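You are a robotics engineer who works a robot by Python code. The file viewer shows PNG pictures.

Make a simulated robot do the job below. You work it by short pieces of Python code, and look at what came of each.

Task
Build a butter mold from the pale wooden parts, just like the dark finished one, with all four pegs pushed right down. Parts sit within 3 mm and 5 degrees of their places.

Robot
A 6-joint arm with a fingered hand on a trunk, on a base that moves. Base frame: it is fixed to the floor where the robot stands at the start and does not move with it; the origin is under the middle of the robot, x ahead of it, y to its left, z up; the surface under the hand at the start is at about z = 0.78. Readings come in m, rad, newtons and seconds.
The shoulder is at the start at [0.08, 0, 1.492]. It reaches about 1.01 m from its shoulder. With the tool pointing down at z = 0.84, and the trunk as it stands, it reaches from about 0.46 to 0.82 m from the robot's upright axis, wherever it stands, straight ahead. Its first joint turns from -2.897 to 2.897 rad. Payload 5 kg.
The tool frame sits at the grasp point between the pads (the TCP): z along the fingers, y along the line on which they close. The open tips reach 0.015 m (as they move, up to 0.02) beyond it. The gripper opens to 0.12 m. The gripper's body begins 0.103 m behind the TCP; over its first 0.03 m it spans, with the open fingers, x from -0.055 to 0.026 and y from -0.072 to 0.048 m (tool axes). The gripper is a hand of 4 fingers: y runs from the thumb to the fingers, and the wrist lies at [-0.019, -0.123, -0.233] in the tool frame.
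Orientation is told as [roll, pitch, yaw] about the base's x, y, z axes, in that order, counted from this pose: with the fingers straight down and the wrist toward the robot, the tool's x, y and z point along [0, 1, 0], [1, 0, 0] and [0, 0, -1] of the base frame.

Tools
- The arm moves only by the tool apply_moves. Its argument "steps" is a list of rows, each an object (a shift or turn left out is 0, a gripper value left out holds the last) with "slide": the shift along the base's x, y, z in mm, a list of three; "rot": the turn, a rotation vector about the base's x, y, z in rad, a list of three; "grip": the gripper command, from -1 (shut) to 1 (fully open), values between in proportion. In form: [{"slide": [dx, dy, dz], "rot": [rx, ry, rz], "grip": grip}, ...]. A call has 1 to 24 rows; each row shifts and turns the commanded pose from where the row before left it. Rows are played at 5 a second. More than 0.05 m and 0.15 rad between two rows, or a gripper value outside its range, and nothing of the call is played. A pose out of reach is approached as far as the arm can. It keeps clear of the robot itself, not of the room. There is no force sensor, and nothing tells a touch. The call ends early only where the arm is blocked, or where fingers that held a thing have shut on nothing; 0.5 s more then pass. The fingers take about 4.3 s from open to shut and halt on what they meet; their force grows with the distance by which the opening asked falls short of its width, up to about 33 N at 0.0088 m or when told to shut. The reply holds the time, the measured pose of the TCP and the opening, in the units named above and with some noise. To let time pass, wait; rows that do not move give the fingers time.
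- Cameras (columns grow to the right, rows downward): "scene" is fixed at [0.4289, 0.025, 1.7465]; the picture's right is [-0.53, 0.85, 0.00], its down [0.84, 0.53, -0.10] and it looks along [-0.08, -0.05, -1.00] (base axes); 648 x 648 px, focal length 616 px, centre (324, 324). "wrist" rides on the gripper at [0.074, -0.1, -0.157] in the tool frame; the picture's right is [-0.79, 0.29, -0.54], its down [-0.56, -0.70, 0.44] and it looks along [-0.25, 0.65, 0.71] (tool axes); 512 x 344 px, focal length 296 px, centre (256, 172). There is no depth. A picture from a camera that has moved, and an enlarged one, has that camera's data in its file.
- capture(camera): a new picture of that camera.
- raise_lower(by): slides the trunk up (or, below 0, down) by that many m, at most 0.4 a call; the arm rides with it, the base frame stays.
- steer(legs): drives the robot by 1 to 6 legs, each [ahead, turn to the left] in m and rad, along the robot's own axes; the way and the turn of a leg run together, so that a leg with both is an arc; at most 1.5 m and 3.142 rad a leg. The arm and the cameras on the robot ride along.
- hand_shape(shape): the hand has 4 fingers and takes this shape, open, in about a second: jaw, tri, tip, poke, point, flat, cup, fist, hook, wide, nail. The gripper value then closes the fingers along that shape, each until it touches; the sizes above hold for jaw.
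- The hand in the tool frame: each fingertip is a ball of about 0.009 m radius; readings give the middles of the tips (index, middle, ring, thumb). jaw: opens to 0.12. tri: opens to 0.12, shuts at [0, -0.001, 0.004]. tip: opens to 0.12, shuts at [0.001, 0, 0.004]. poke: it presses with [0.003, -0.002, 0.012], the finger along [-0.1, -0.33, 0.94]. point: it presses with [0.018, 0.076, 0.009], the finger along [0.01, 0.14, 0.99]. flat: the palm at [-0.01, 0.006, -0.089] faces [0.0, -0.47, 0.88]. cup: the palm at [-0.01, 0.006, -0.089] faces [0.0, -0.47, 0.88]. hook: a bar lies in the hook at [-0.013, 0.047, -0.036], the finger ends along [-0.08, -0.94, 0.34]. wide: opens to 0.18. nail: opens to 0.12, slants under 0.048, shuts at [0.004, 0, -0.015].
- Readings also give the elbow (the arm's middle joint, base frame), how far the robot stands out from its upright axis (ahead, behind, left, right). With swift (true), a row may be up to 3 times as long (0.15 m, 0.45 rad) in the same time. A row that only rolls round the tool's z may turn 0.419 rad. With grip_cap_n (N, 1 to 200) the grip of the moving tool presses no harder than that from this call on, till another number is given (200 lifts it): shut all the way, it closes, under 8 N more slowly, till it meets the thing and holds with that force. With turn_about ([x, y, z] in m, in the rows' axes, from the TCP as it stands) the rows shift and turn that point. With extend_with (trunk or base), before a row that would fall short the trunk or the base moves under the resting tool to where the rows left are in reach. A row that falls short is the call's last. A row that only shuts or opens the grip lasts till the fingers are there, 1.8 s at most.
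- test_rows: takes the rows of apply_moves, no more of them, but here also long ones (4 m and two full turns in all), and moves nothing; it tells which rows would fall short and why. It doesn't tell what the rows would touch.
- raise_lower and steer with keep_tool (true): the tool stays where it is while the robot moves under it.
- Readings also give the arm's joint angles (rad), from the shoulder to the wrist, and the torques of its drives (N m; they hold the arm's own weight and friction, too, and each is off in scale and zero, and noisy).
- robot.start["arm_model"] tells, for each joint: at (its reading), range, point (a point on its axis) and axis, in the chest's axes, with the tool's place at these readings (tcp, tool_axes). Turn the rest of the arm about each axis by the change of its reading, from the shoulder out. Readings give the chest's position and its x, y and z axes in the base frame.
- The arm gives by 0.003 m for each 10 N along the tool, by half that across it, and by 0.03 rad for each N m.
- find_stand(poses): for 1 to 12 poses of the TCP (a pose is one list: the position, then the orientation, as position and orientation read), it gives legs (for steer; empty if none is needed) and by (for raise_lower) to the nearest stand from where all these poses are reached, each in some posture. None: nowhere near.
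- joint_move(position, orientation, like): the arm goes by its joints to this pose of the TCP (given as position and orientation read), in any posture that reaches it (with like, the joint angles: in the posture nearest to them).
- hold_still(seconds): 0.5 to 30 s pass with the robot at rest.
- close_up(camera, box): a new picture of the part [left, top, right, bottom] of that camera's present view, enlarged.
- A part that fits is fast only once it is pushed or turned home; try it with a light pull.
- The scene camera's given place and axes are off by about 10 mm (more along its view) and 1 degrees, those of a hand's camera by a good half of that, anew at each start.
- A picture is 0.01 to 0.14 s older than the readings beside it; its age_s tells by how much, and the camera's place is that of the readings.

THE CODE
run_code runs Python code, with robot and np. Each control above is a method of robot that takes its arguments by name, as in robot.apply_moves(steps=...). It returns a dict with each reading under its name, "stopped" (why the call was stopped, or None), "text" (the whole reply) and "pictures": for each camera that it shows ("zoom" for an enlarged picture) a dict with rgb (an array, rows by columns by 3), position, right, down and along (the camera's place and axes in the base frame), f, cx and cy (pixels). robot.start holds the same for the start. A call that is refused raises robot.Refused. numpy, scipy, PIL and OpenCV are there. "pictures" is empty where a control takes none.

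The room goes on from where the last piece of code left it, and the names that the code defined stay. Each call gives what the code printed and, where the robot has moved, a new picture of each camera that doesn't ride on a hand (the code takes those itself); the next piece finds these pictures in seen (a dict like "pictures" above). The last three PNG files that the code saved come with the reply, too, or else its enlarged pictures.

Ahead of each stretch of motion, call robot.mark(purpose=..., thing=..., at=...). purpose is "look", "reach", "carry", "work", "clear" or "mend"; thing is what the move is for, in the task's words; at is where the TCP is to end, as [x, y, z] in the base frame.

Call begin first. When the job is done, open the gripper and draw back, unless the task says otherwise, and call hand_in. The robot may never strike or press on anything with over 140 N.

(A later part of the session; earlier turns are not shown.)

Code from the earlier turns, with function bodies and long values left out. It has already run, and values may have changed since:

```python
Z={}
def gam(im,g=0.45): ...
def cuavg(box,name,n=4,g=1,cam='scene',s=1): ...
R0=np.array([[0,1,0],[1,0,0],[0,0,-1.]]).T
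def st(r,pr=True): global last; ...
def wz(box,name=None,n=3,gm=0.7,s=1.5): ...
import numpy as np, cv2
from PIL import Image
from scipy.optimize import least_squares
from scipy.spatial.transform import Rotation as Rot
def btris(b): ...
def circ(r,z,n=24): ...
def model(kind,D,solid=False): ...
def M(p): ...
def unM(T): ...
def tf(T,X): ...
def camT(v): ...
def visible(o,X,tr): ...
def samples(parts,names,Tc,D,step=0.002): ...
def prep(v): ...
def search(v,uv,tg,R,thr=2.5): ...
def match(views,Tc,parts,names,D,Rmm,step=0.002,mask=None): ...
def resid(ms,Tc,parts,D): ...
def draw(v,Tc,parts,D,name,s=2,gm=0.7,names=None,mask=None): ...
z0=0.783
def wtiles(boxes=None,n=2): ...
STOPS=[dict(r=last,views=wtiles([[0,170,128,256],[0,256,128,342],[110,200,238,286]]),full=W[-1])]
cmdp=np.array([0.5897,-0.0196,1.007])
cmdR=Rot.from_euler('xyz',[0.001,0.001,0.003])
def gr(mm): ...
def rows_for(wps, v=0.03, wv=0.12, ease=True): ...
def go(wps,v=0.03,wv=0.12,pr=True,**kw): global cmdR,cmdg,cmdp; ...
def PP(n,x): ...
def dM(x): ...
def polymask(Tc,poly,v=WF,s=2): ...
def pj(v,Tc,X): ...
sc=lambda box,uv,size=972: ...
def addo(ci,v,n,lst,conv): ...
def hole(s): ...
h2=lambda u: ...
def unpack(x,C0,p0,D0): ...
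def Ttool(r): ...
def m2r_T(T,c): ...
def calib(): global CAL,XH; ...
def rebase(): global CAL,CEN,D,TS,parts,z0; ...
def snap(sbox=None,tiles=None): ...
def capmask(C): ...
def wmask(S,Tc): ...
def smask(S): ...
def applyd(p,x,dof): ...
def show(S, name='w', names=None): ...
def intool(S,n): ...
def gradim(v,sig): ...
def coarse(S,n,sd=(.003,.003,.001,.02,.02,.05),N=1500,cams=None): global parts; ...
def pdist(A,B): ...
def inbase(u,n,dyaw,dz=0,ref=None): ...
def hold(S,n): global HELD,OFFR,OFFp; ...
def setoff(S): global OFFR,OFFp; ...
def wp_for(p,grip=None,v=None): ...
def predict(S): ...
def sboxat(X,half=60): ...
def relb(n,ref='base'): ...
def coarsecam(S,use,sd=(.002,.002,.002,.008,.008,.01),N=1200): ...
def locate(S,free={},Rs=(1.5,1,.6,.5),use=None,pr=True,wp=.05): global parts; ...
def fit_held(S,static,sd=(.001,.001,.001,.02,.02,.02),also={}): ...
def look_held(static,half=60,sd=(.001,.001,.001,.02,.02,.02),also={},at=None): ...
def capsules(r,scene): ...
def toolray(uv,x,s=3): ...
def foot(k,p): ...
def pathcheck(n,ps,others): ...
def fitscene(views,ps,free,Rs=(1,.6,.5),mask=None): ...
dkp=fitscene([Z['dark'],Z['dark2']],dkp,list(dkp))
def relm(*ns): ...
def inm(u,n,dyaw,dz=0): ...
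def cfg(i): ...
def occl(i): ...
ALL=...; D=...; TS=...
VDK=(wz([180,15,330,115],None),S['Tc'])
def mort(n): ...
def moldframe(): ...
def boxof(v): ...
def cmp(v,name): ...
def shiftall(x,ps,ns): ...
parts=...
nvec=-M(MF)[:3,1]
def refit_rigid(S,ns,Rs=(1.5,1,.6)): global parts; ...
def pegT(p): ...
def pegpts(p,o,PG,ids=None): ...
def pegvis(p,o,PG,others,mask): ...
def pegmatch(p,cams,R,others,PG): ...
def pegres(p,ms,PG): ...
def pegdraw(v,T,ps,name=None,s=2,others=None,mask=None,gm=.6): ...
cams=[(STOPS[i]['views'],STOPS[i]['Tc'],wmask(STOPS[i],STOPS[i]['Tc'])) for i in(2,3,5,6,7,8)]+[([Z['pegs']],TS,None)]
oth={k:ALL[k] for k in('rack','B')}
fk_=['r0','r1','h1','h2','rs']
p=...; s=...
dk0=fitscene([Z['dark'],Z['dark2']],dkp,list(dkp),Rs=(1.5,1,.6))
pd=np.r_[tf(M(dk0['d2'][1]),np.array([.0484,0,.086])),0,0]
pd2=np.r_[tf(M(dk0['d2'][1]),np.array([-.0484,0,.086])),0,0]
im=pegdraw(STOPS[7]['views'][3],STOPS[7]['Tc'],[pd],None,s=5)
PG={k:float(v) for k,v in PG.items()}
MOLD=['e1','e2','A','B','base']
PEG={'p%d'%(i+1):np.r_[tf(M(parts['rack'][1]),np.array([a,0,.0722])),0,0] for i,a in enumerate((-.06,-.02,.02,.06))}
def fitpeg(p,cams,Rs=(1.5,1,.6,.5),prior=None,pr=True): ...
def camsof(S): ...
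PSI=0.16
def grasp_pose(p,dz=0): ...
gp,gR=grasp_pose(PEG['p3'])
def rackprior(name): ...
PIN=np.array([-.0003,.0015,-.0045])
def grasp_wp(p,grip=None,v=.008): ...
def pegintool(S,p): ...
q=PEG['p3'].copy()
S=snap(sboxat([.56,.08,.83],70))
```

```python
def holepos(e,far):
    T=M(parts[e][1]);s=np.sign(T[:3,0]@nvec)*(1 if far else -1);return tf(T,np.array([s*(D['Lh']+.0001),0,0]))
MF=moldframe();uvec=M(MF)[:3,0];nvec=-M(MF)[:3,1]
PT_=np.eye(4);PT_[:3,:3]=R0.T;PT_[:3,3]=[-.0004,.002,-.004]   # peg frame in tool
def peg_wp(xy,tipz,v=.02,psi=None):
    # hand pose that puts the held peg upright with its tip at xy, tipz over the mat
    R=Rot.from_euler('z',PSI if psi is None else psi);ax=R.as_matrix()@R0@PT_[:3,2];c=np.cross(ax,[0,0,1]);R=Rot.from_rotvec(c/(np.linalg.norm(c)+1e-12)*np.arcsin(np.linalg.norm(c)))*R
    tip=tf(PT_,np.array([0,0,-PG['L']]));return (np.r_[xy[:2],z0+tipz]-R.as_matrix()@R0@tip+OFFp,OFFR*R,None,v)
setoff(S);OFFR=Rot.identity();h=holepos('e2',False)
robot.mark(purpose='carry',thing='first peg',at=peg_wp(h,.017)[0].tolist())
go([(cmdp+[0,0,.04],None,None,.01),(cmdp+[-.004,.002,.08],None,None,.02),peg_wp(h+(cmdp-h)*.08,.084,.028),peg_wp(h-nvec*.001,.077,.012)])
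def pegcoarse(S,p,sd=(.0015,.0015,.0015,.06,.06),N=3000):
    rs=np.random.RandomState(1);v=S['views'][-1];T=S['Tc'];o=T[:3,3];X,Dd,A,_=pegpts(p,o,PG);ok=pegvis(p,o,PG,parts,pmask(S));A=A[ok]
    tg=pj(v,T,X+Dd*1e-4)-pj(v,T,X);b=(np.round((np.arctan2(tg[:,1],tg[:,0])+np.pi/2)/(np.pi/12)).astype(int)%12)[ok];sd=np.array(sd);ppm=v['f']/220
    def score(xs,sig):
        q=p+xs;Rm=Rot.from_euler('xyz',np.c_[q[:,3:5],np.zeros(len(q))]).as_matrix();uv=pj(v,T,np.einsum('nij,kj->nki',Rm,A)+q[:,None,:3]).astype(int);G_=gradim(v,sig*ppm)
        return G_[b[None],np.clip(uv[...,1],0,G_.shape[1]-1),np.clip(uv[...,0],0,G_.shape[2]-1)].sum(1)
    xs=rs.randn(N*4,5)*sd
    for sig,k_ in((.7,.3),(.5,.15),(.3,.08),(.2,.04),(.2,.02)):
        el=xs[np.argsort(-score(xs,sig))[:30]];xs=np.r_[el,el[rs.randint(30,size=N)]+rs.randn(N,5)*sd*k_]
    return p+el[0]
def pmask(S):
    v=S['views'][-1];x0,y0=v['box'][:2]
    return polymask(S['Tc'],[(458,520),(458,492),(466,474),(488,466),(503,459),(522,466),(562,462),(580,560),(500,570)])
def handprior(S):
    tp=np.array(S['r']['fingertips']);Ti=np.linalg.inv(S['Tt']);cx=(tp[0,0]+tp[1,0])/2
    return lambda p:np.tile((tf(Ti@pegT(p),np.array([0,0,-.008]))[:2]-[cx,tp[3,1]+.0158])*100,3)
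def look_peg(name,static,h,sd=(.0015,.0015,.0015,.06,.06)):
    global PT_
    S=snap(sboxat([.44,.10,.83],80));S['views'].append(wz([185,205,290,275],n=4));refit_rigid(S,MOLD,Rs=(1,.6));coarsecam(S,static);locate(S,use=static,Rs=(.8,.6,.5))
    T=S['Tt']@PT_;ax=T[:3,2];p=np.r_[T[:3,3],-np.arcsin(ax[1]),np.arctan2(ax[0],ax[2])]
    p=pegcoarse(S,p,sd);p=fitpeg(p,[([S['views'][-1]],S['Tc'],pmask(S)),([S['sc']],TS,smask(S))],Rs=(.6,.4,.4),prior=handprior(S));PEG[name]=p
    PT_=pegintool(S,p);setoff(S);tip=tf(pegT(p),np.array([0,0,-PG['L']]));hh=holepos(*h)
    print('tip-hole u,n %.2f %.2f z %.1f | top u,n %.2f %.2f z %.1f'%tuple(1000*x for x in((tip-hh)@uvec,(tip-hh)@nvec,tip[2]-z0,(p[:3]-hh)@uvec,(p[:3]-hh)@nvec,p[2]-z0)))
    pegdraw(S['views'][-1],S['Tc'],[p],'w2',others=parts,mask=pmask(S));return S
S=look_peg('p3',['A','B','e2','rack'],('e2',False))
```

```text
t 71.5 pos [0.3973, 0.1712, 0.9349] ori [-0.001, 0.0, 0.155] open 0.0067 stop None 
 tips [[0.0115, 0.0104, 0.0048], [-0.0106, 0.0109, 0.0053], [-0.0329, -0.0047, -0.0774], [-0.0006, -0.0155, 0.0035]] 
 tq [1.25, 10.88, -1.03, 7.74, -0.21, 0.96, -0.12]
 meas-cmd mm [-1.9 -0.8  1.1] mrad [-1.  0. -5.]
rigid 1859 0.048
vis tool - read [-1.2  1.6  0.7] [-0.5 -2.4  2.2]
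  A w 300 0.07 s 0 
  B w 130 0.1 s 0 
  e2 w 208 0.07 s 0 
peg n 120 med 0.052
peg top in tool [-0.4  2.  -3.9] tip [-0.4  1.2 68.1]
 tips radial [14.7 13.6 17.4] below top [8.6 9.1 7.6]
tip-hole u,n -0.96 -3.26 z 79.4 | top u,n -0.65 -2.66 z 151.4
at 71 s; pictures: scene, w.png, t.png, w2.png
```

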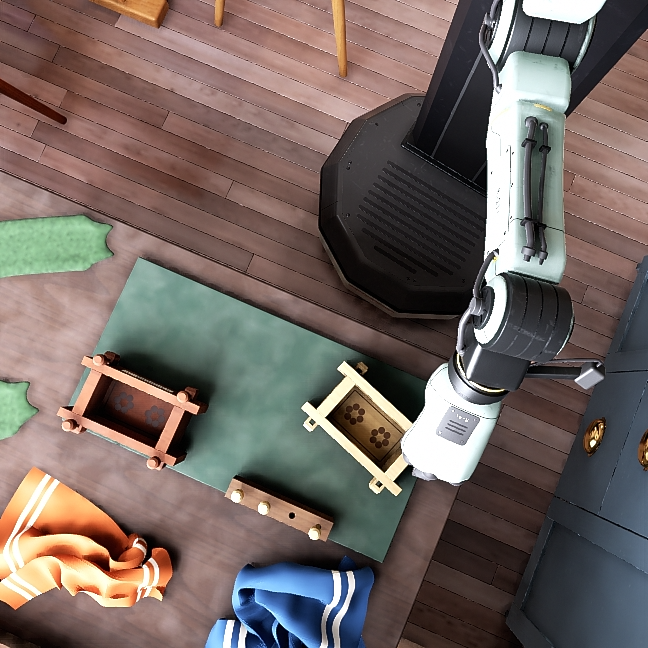

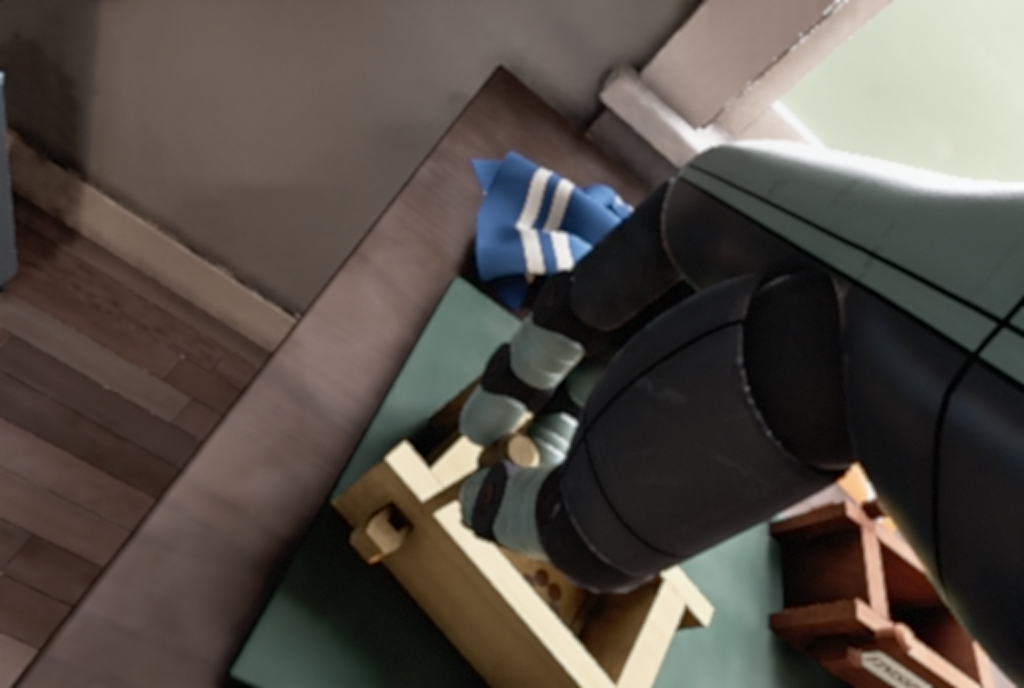

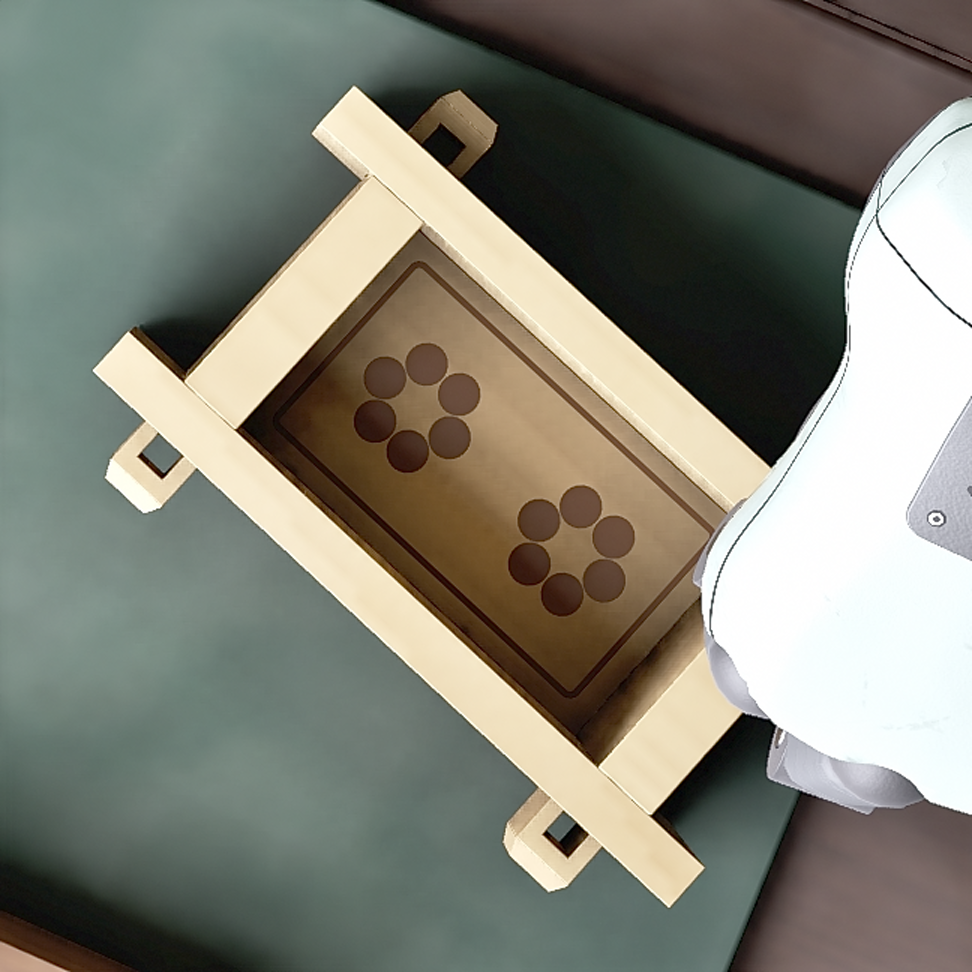

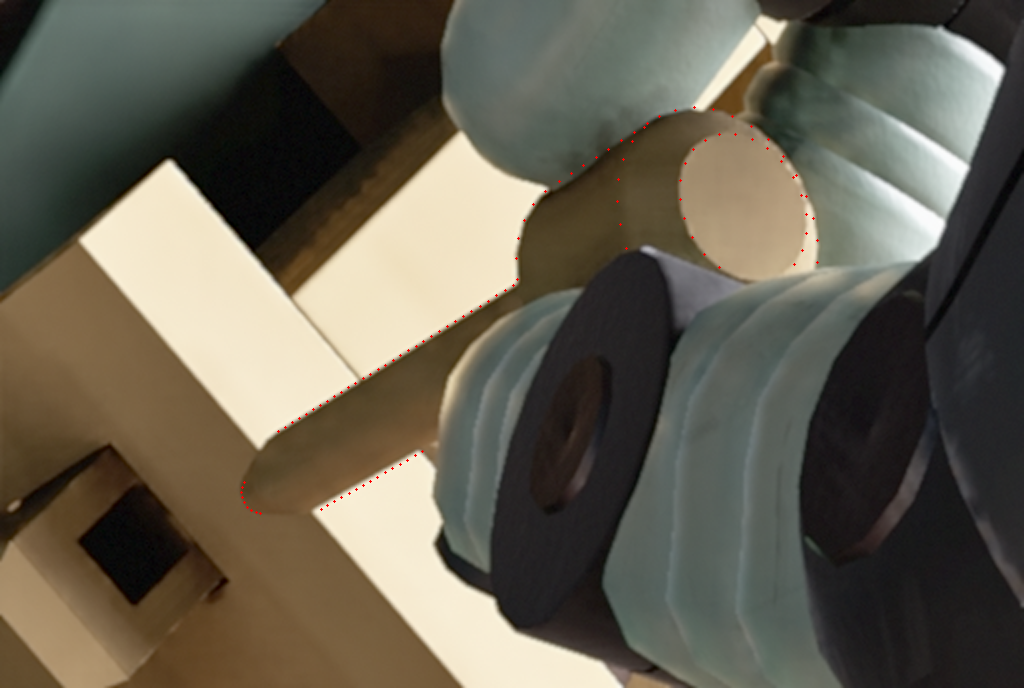

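```python
parts=fitscene([S['sc']],parts,['e1','e2','A','B'],Rs=(.5,.5),mask=smask(S));MF=moldframe();relm('e1','e2','A','B');mort('A');mort('B')
RK=cuavg([222,456,330,564],'t',n=3)
h=holepos('e2',False)
go([peg_wp(h-nvec*.001,.070,.006),peg_wp(h-nvec*.0005,.052,.007)])
S=look_peg('p3',['A','B','e2'],('e2',False),sd=(.0007,.0007,.0007,.02,.02))
```

```text
1684 0.03581086140549217
e1 in mold u,n,z [-63.49  -0.03  -0.  ] rp [0. 0.] yaw -0.1
e2 in mold u,n,z [63.49  0.03 -0.  ] rp [0. 0.] yaw 0.1
A in mold u,n,z [ -0.13 -38.    -0.  ] rp [0. 0.] yaw -0.6
B in mold u,n,z [-0.23 38.23 -0.  ] rp [0. 0.] yaw -0.1
 mortise vs e1 du -0.01 dz 0.00  depth(38.1=home) 38.00
 mortise vs e2 du -0.24 dz 0.00  depth(38.1=home) 37.99
 mortise vs e1 du -0.10 dz 0.00  depth(38.1=home) 38.26
 mortise vs e2 du -0.36 dz 0.00  depth(38.1=home) 38.21
t 72.9 pos [0.4002, 0.1728, 0.9072] ori [0.004, -0.007, 0.156] open 0.0067 stop None 
 tips [[0.0115, 0.0104, 0.0048], [-0.0106, 0.0109, 0.0053], [-0.0329, -0.0047, -0.0774], [-0.0006, -0.0155, 0.0035]] 
 tq [1.2, 11.41, -1.22, 8.05, -0.32, 0.98, -0.07]
 meas-cmd mm [-1.3  0.6  0.8] mrad [ 3.  2. -7.]
rigid 1815 0.04
vis tool - read [-1.2  0.9  0.1] [-0.8 -3.3  1.6]
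  A w 293 0.05 s 0 
  B w 92 0.12 s 0 
  e2 w 188 0.06 s 0 
peg n 118 med 0.044
peg top in tool [-0.5  2.1 -3.8] tip [-0.8  1.7 68.2]
 tips radial [14.6 13.4 17.5] below top [8.5 9.1 7.4]
tip-hole u,n 0.71 0.41 z 51.0 | top u,n 0.72 0.02 z 123.0
at 73 s; pictures: scene, w.png, t.png, w2.png
```

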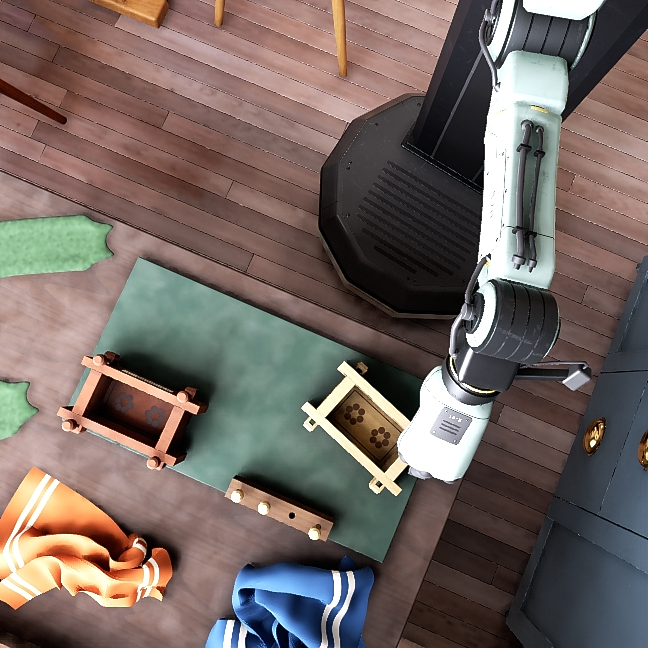

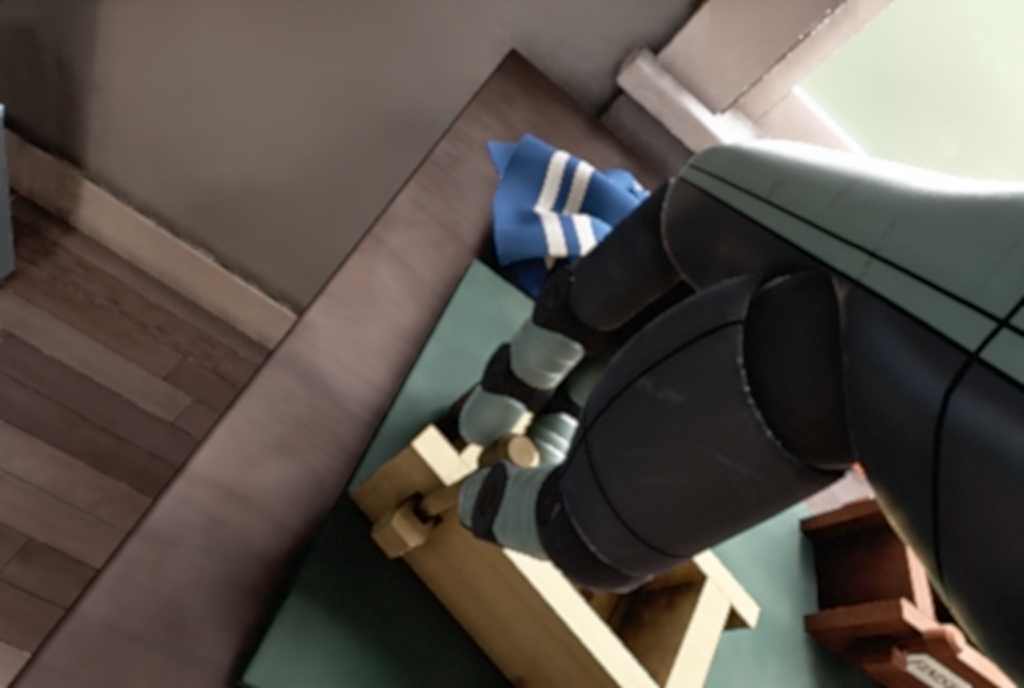

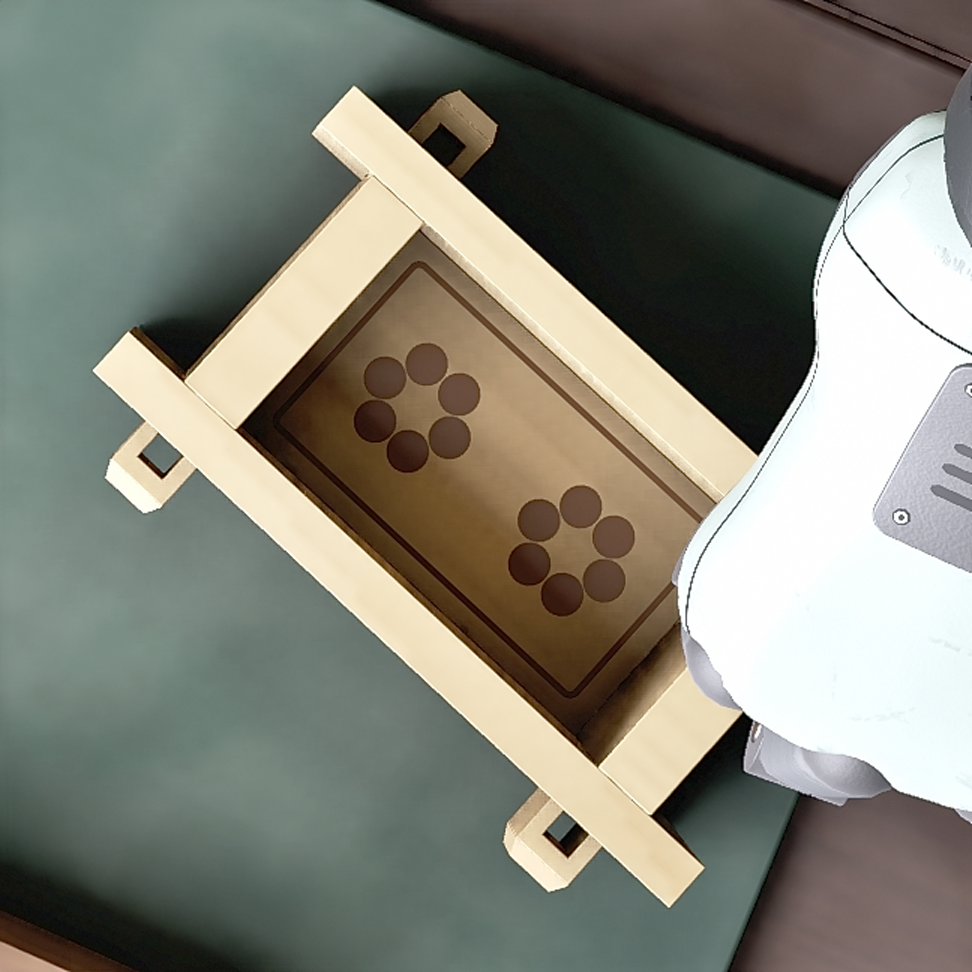

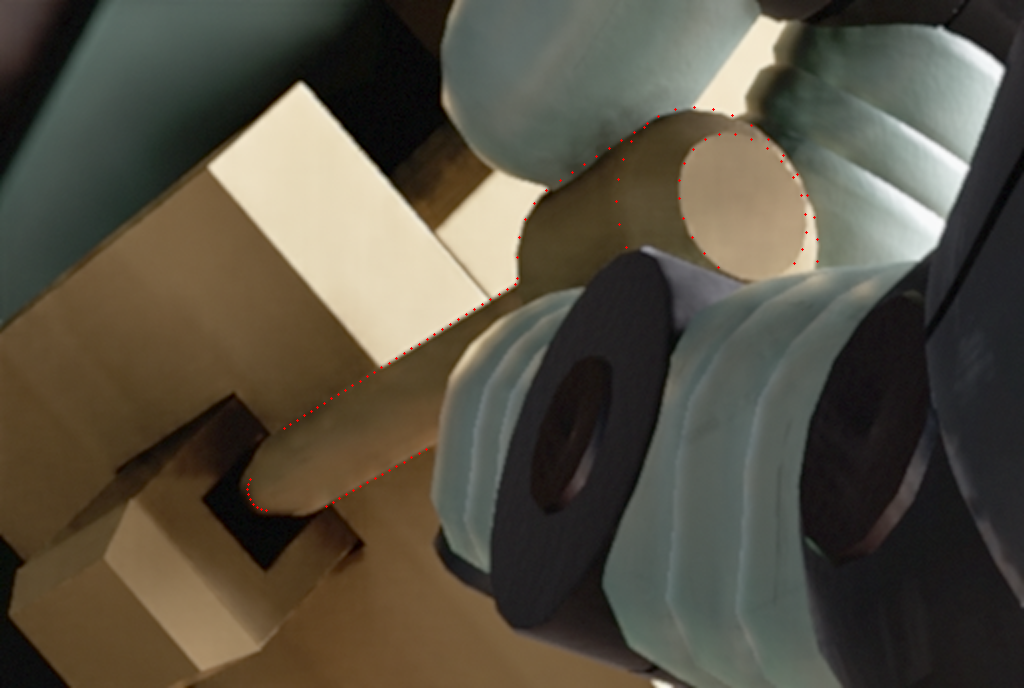

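```python
def down_wp(S,name,h,topz,v,dn=0):
    p=PEG[name];mid=tf(pegT(p),np.array([0,0,-.036]));d_=np.r_[(h+nvec*dn)[:2]-mid[:2],z0+topz-p[2]];return (cmdp+d_,None,None,v)
w1=down_wp(S,'p3',h,.119,.004);w2=down_wp(S,'p3',h,.0895,.005)
robot.mark(purpose='work',thing='first peg',at=w2[0].tolist())
go([w1,w2])
S=look_peg('p3',['A','B','e2'],('e2',False),sd=(.0007,.0007,.0015,.02,.02))
```

```text
t 74.7 pos [0.4003, 0.1726, 0.8754] ori [0.004, -0.009, 0.156] open 0.0055 stop None 
 tips [[0.0115, 0.0104, 0.0048], [-0.0124, 0.0116, 0.005], [-0.0329, -0.0047, -0.0774], [0.0005, -0.0143, 0.0033]] 
 tq [1.0, 9.59, -0.48, 8.08, -0.36, 0.63, -0.07]
 meas-cmd mm [-0.9  1.1  2.5] mrad [ 3.  0. -7.]
rigid 1784 0.04
vis tool - read [-1.6 -0.2 -0.6] [-1.  -3.1  1.3]
  A w 266 0.04 s 0 
  B w 58 0.11 s 0 
  e2 w 148 0.07 s 0 
peg n 67 med 0.058
peg top in tool [ 0.   1.5 -4.9] tip [-1.3 -1.2 67. ]
 tips radial [14.9 16.1 15.5] below top [9.2 9.7 8.8]
tip-hole u,n -1.94 -2.11 z 19.6 | top u,n -0.29 -0.71 z 91.6
at 75 s; pictures: scene, w.png, t.png, w2.png
```

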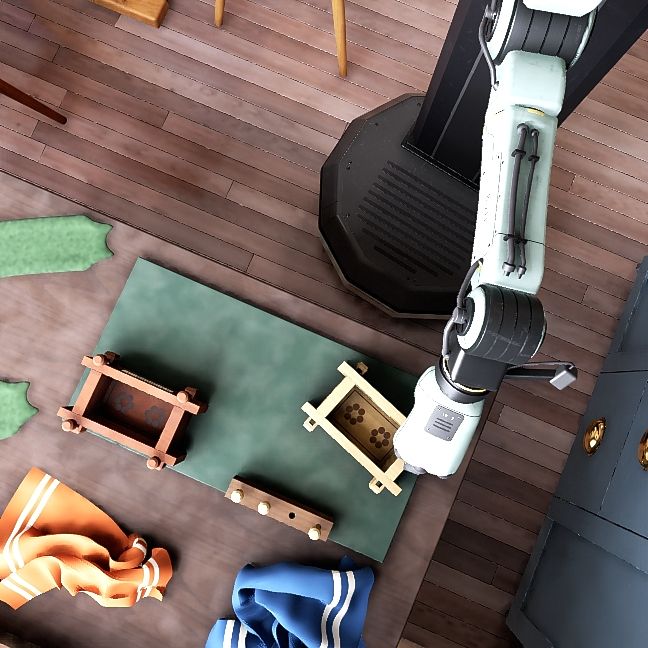

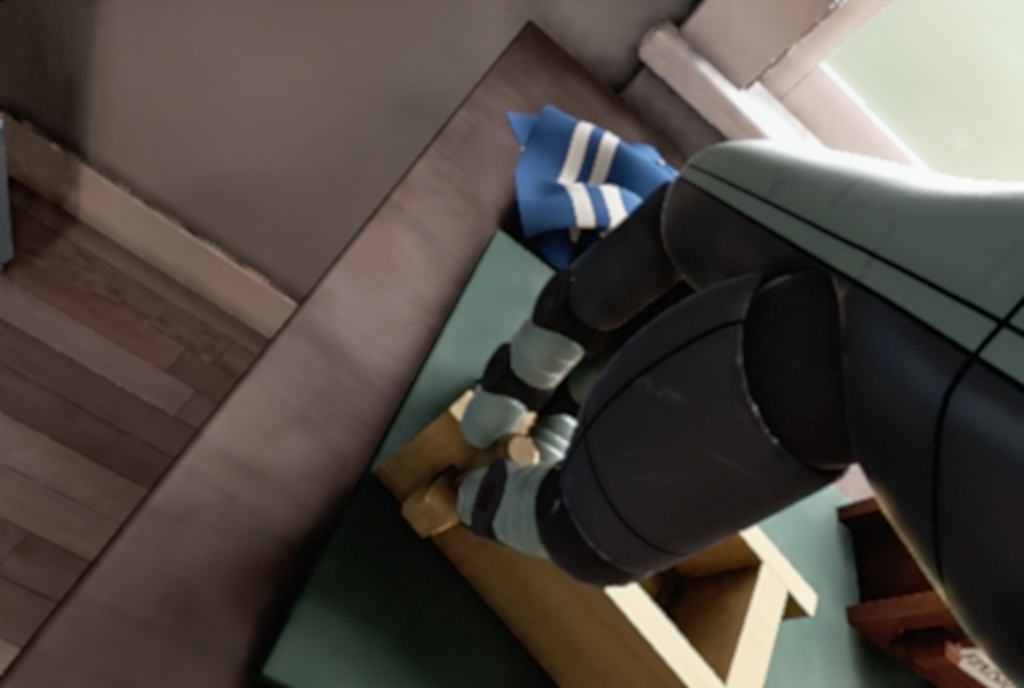

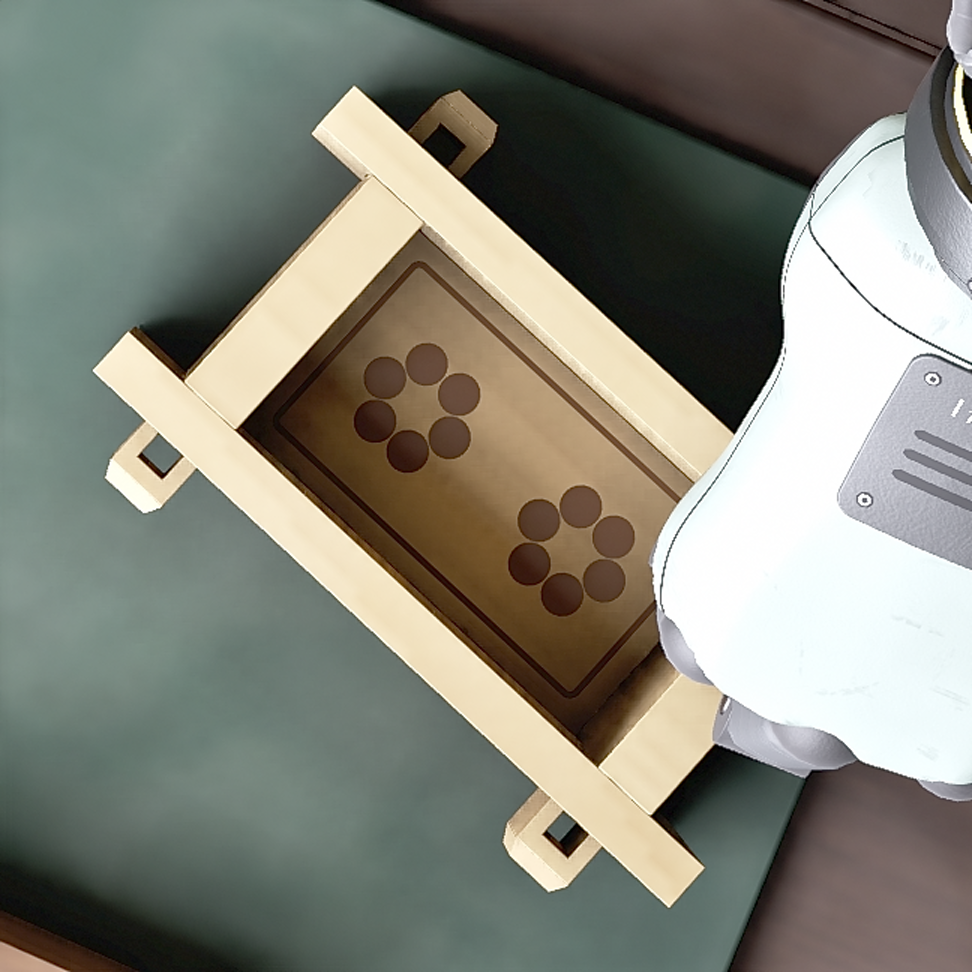

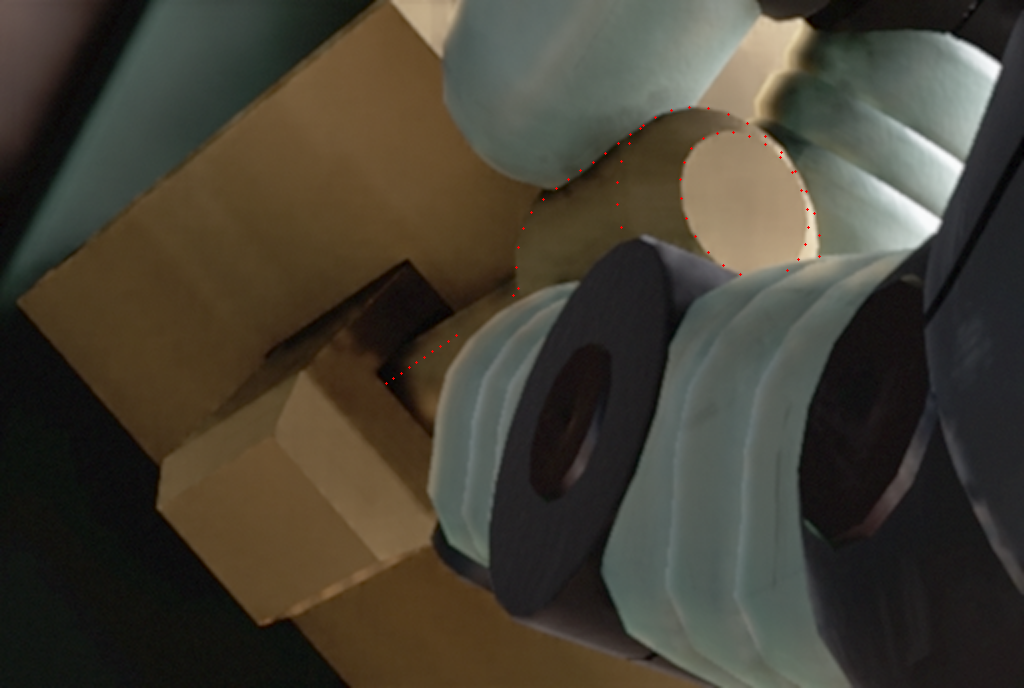

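```python
robot.mark(purpose='clear',thing='first peg',at=(cmdp+[0,0,.022]).tolist())
go([(None,None,gr(22)),(cmdp+[0,0,.022],None,None,.011)])
def look_set(name,static,hh,zs=np.arange(.084,.096,.0005)):
    S=snap(sboxat([.44,.10,.83],80));S['views'].append(wz([185,205,290,275],n=4));refit_rigid(S,MOLD,Rs=(1,.6));coarsecam(S,static);locate(S,use=static,Rs=(.8,.6,.5),pr=False);setoff(S)
    h=holepos(*hh);v=S['views'][-1];T=S['Tc'];o=T[:3,3];sc=[];mk=wmask(S,T)
    for z in zs:
        p=np.r_[h[:2],z0+z,0,0];X,Dd,A,_=pegpts(p,o,PG);ok=pegvis(p,o,PG,parts,None)&(A[:,2]>-.0165);tg=pj(v,T,X+Dd*1e-4)-pj(v,T,X);b=(np.round((np.arctan2(tg[:,1],tg[:,0])+np.pi/2)/(np.pi/12)).astype(int)%12);uv=pj(v,T,X).astype(int);G_=gradim(v,2.)
        sc.append(G_[b,np.clip(uv[:,1],0,343),np.clip(uv[:,0],0,511)][ok].sum())
    p=np.r_[h[:2],z0+zs[np.argmax(sc)],0,0]
    p=fitpeg(p,[([v],T,mk),([S['sc']],TS,smask(S))],Rs=(.6,.4),prior=lambda p:np.tile(np.r_[(p[:2]-h[:2])*150,p[3:5]*8],6));PEG[name]=p
    print(name,'top u,n %.2f %.2f z %.2f'%tuple(1000*x for x in((p[:3]-h)@uvec,(p[:3]-h)@nvec,p[2]-z0)),'tilt',p[3:].round(3),'coarse',zs[np.argmax(sc)])
    pegdraw(v,T,[p],'w2',others=parts);return S
S=look_set('p3',['A','B','e2'],('e2',False))
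```

```text
t 76.5 pos [0.3977, 0.172, 0.8965] ori [0.004, -0.009, 0.156] open 0.0223 stop None 
 tips [[0.0127, 0.0213, 0.005], [-0.0107, 0.0214, 0.0054], [-0.0333, -0.0071, -0.0658], [0.0, -0.0207, 0.0043]] 
 tq [1.51, 10.85, -0.5, 7.98, -0.26, 0.93, -0.21]
 meas-cmd mm [-3.5  0.5  1.6] mrad [ 3.  0. -7.]
rigid 1798 0.04
peg n 93 med 0.033
p3 top u,n -0.81 0.02 z 84.83 tilt [ 0.004 -0.007] coarse 0.085
at 76 s; pictures: scene, w.png, t.png, w2.png
```

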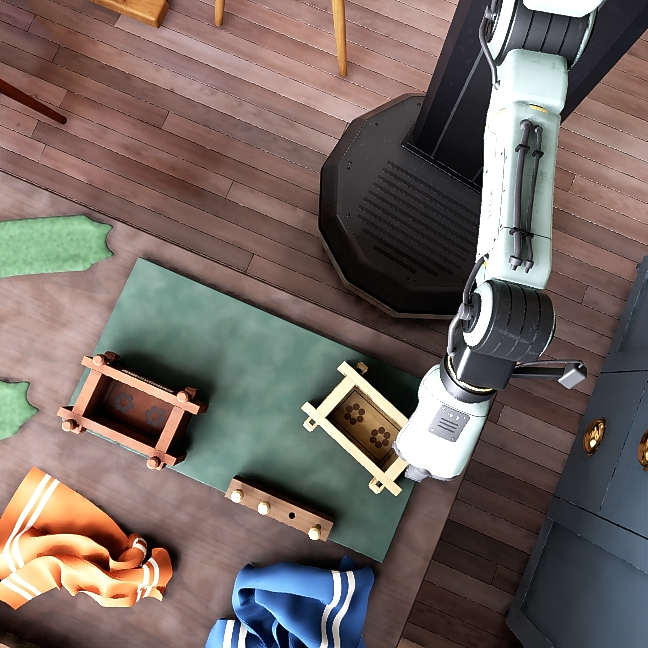

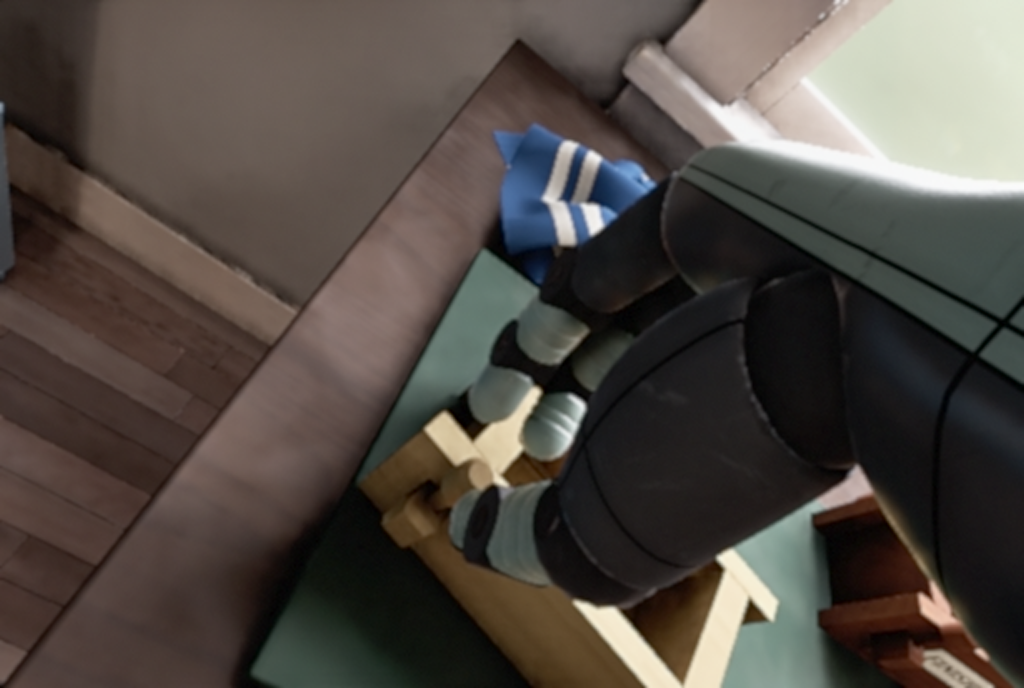

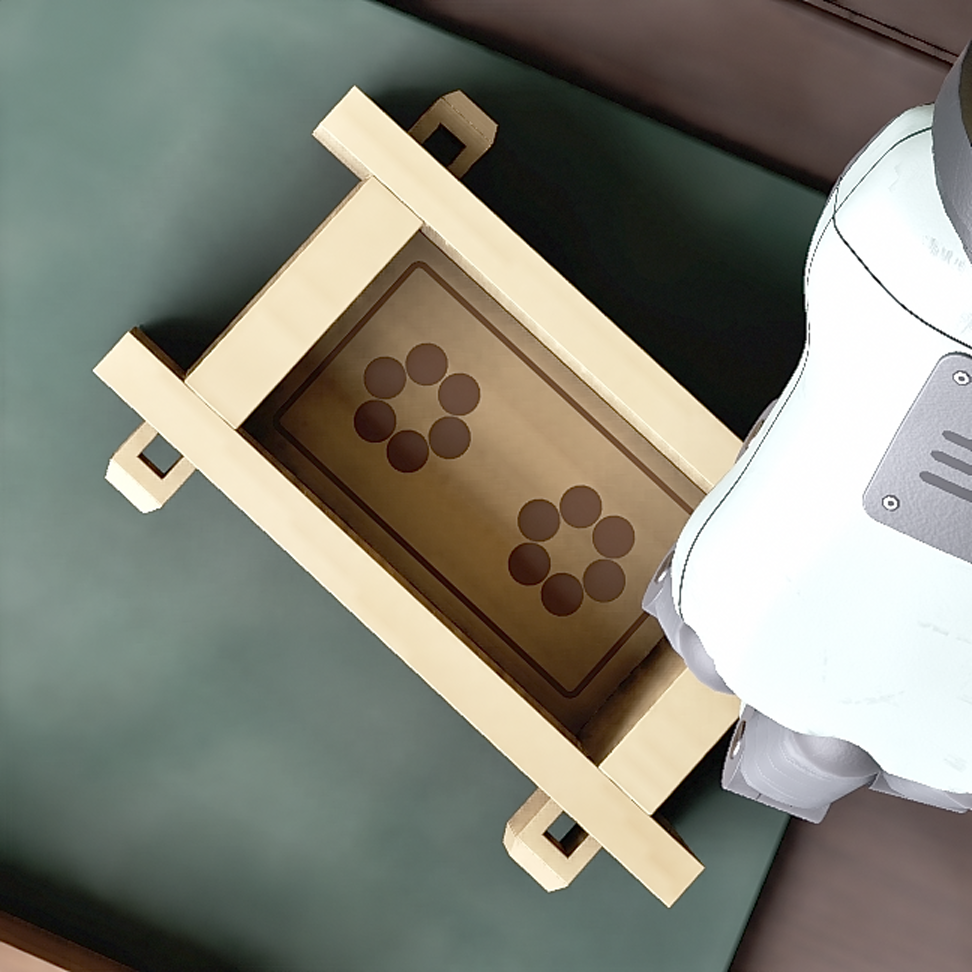

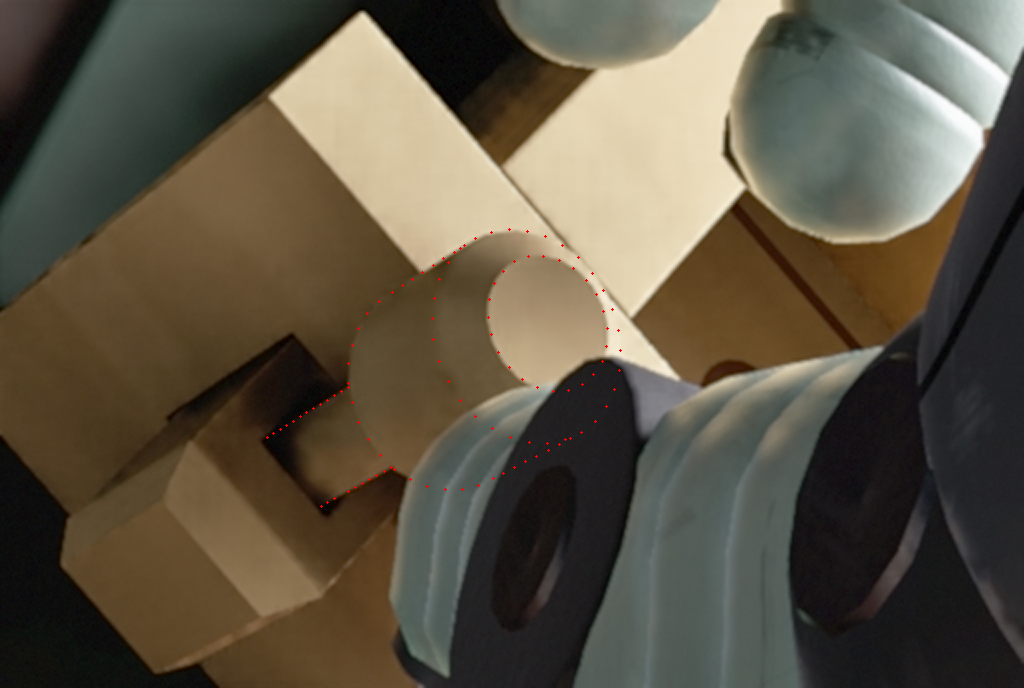

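```python
PEG['p4'][:2]+=[.0032,-.004];PEG['p4'][3:]=[.07,.055]
for k in('p1','p2','p4'):
    PEG[k]=fitpeg(PEG[k],[([RK],TS,None)],prior=rackprior(k));print(k,PEG[k].round(4))
pegdraw(RK,TS,[PEG[k] for k in('p1','p2','p4')],'rk',s=1.5,others=parts)
def goto_peg(k,label):
    global OFFp,OFFR
    OFFp=np.array([.001,-.0015,0]);OFFR=Rot.identity();q=PEG[k].copy()
    if k!='p4': q[3:]=0
    gw=grasp_wp(q);robot.mark(purpose='reach',thing=label,at=gw[0].tolist());ax=gw[1].apply([0,0,1])
    d_=gw[0]-cmdp;d_[2]=0;d_/=np.linalg.norm(d_)
    go([(np.r_[(cmdp+d_*.015)[:2],.903],None,None),(np.r_[(gw[0]-d_*.045)[:2],.9],gw[1],gr(28),.028),(gw[0]-d_*.01+ax*.032,None,None,.02),(gw[0]+ax*.021,None,None)])
    S=snap(sboxat([.47,.10,.83],90));S['views'].append(wz([185,205,290,275],n=4));coarsecam(S,['rack']);locate(S,use=['rack','dA','d2','dB','B','e1','e2'],Rs=(.8,.6,.5))
    PEG[k]=fitpeg(PEG[k],camsof(S)+[([RK],TS,None)],Rs=(1,.6,.5),prior=rackprior(k));print(PEG[k].round(4),tf(np.linalg.inv(S['Tt']),PEG[k][:3])*1000);setoff(S);OFFR=Rot.identity()
    pegdraw(S['views'][-1],S['Tc'],[PEG[k]],'w2',others=parts);return S
S=goto_peg('p2','second peg')
```

```text
peg n 116 med 0.032
p1 [ 0.6137 -0.0018  0.8603  0.0001  0.0027]
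peg n 116 med 0.027
p2 [ 0.6073  0.0378  0.8603 -0.0025  0.0024]
peg n 114 med 0.025
p4 [0.5988 0.1139 0.8603 0.0561 0.0926]
t 79.1 pos [0.6057, 0.0379, 0.8781] ori [0.003, -0.003, 0.157] open 0.0265 stop None 
 tips [[0.0106, 0.0231, 0.0053], [-0.0118, 0.0231, 0.0055], [-0.033, -0.0087, -0.0649], [-0.0001, -0.0244, 0.0048]] 
 tq [1.54, 22.25, -0.64, 8.44, 0.3, 0.87, -0.15]
 meas-cmd mm [-1.1  1.5  1.3] mrad [ 3. -3. -3.]
vis tool - read [-0.7 -0.  -0.5] [ 1.9 -6.9  1.4]
  rack w 211 0.03 s 0 
  d2 w 44 0.05 s 0 
  dB w 64 0.24 s 0 
peg n 253 med 0.04
[ 0.6073  0.0378  0.8602 -0.0007  0.0001] [-0.51758584  2.06378903 17.48212435]
at 79 s; pictures: scene, w.png, t.png, w2.png
```

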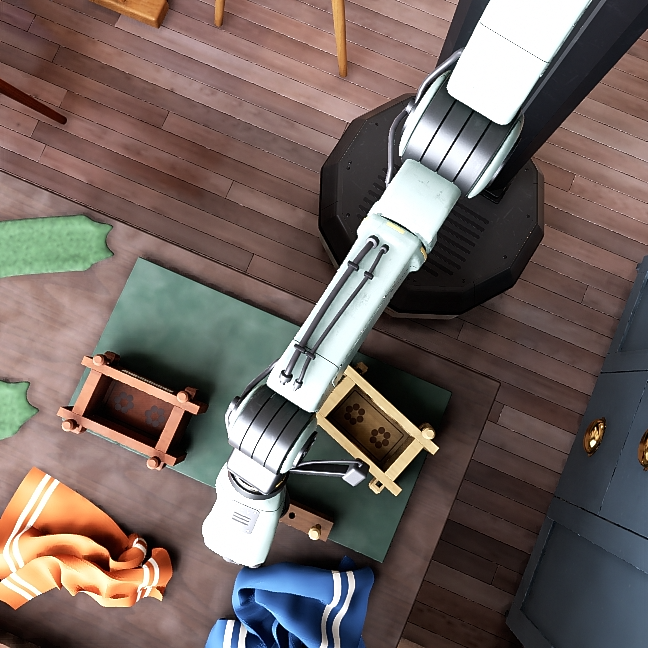

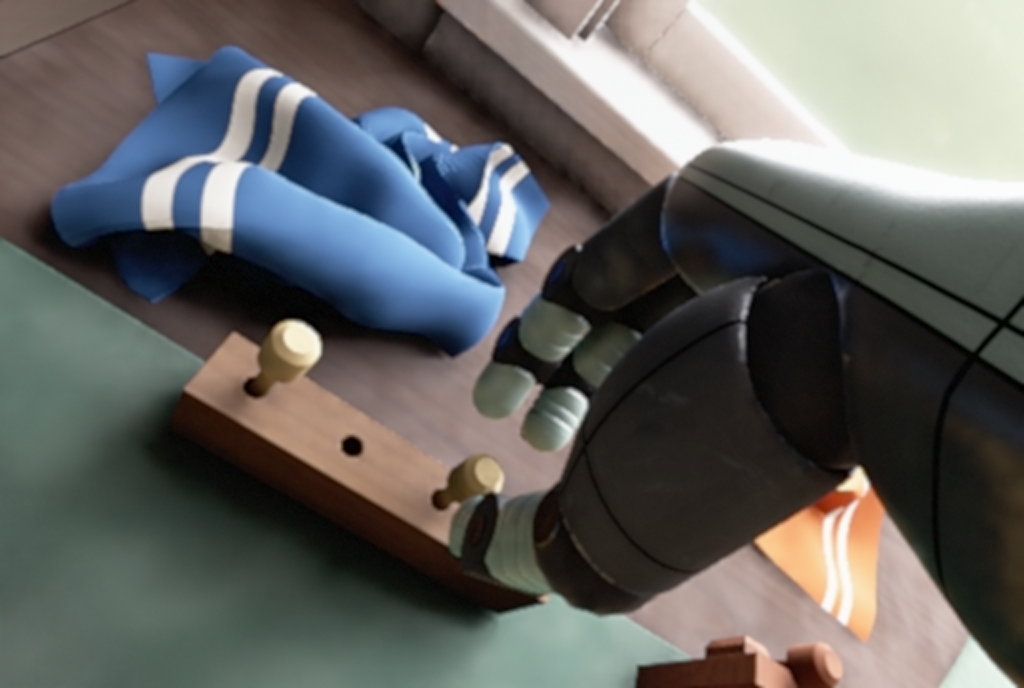

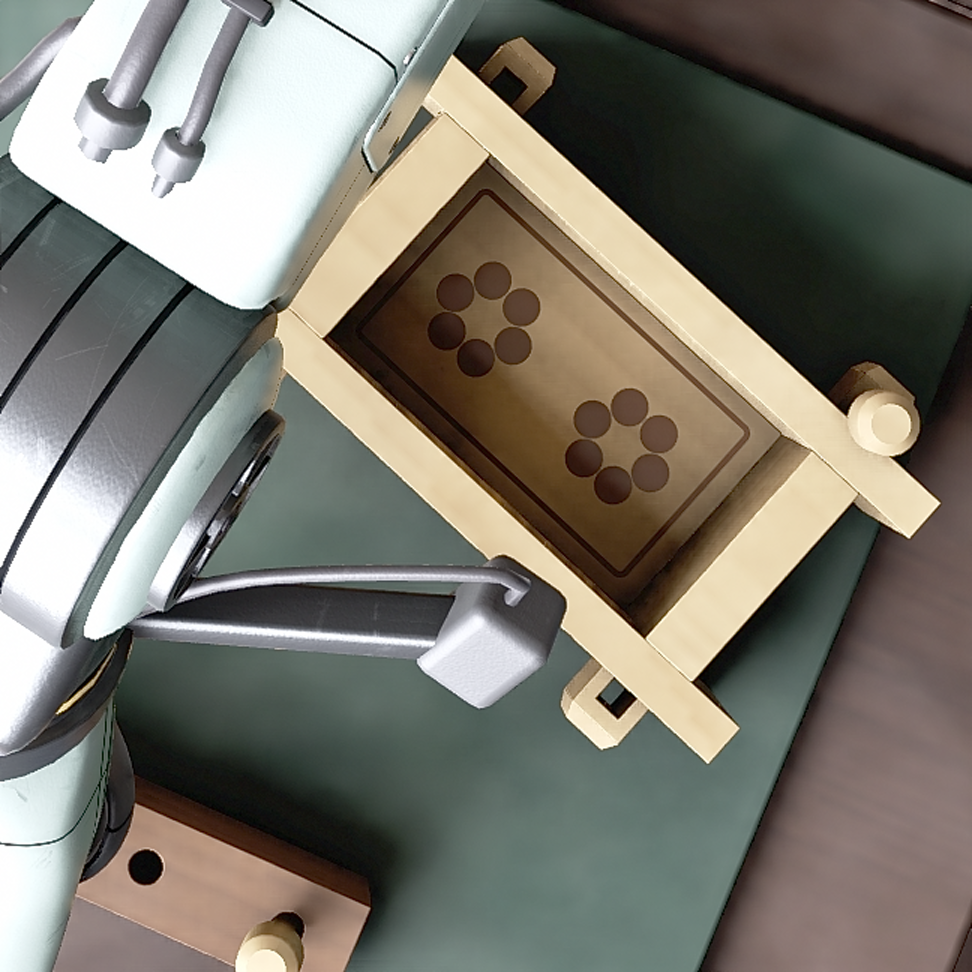

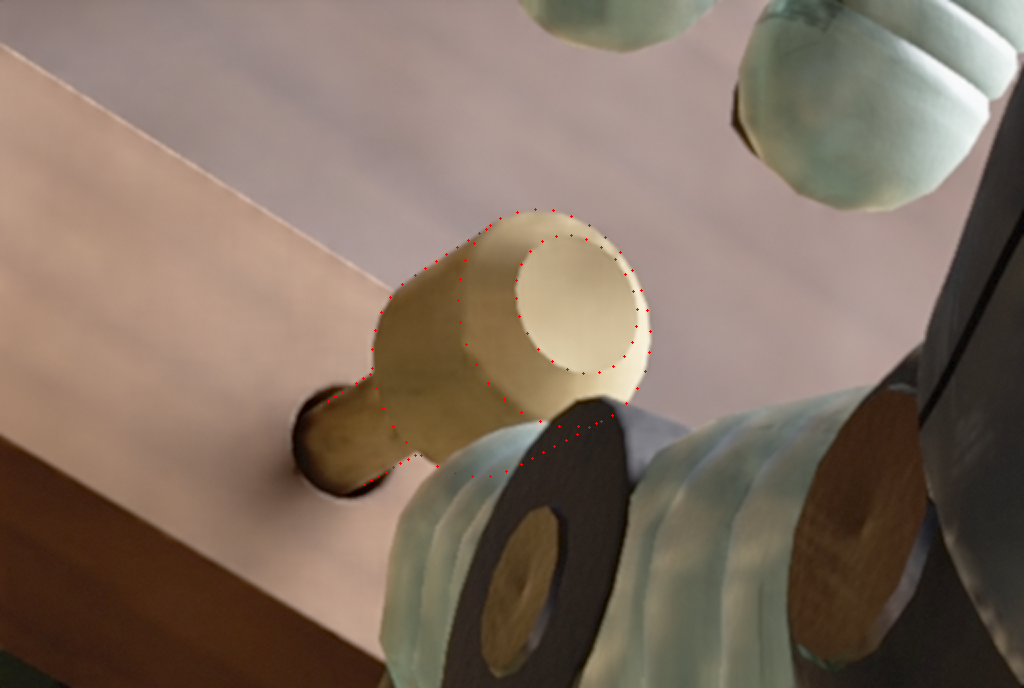

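```python
PIN=np.array([-.0002,.002,-.0042])
def grip_peg(k):
    global PT_
    q=PEG[k].copy()
    if k!='p4': q[3:]=0
    go([grasp_wp(q,gr(24)),(None,None,-1),(None,None,-1)],grip_cap_n=7)
    v=wz([185,205,290,275],'w2',s=2);tp=np.array(last['fingertips']);span=(tp[0,1]+tp[1,1])/2-tp[3,1];print('span',span)
    PT_=np.eye(4);PT_[:3,:3]=R0.T;PT_[:3,3]=[-.0004,.002,-.004]
    return .0215<span<.031 and abs(tp[0,1]-tp[1,1])<.004
def carry_peg(k,label,hh,static):
    global OFFp,OFFR
    OFFp=np.array([.0025,-.001,-.0015]);OFFR=Rot.identity();h=holepos(*hh);sg=1 if hh[1] else -1;ax=cmdR.apply([0,0,1])
    robot.mark(purpose='carry',thing=label,at=peg_wp(h,.017)[0].tolist());d_=h-cmdp;d_[2]=0;d_/=np.linalg.norm(d_)
    go([(cmdp+ax*.04,None,None,.01),(cmdp+ax*.04+d_*.004+[0,0,.04],None,None,.02),peg_wp(h-d_*.015,.084,.028),peg_wp(h+sg*nvec*.001,.076,.012)])
    return look_peg(k,static,hh)
if grip_peg('p2'): S=carry_peg('p2','second peg',('e1',False),['A','B','e2','e1'])
```

```text
t 81.8 pos [0.6044, 0.037, 0.8564] ori [0.003, -0.003, 0.157] open 0.0081 stop None 
 tips [[0.0105, 0.0116, 0.0048], [-0.0119, 0.0118, 0.0039], [-0.0328, -0.0069, -0.0732], [0.0, -0.0135, 0.0032]] 
 tq [1.27, 21.33, -0.63, 7.96, 0.19, 0.82, -0.12]
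 meas-cmd mm [-2.6  0.8  1.2] mrad [ 3. -3. -3.]
span 0.0252
t 85.7 pos [0.3753, 0.0491, 0.933] ori [-0.001, 0.002, 0.156] open 0.008 stop None 
 tips [[0.0105, 0.0116, 0.0048], [-0.0118, 0.0126, 0.0046], [-0.0326, -0.0047, -0.0783], [0.0, -0.0135, 0.0032]] 
 tq [1.14, 8.19, -0.59, 7.67, 0.21, 0.98, -0.17]
 meas-cmd mm [-3.   2.1  2.3] mrad [-1.  2. -4.]
rigid 1771 0.043
vis tool - read [ 0.2 -1.4 -0.1] [-0.8 -3.3  0.8]
  A w 383 0.06 s 0 
  B w 151 0.13 s 0 
  e2 w 165 0.09 s 0 
  e1 w 159 0.07 s 0 
peg n 117 med 0.042
peg top in tool [-0.6  4.4 -4.4] tip [-2.1  2.7 67.6]
 tips radial [13.5 13.9 17.7] below top [8.8 9.1 8. ]
tip-hole u,n -1.94 0.11 z 77.2 | top u,n 0.23 1.05 z 149.2
at 86 s; pictures: scene, w.png, t.png, w2.png
```

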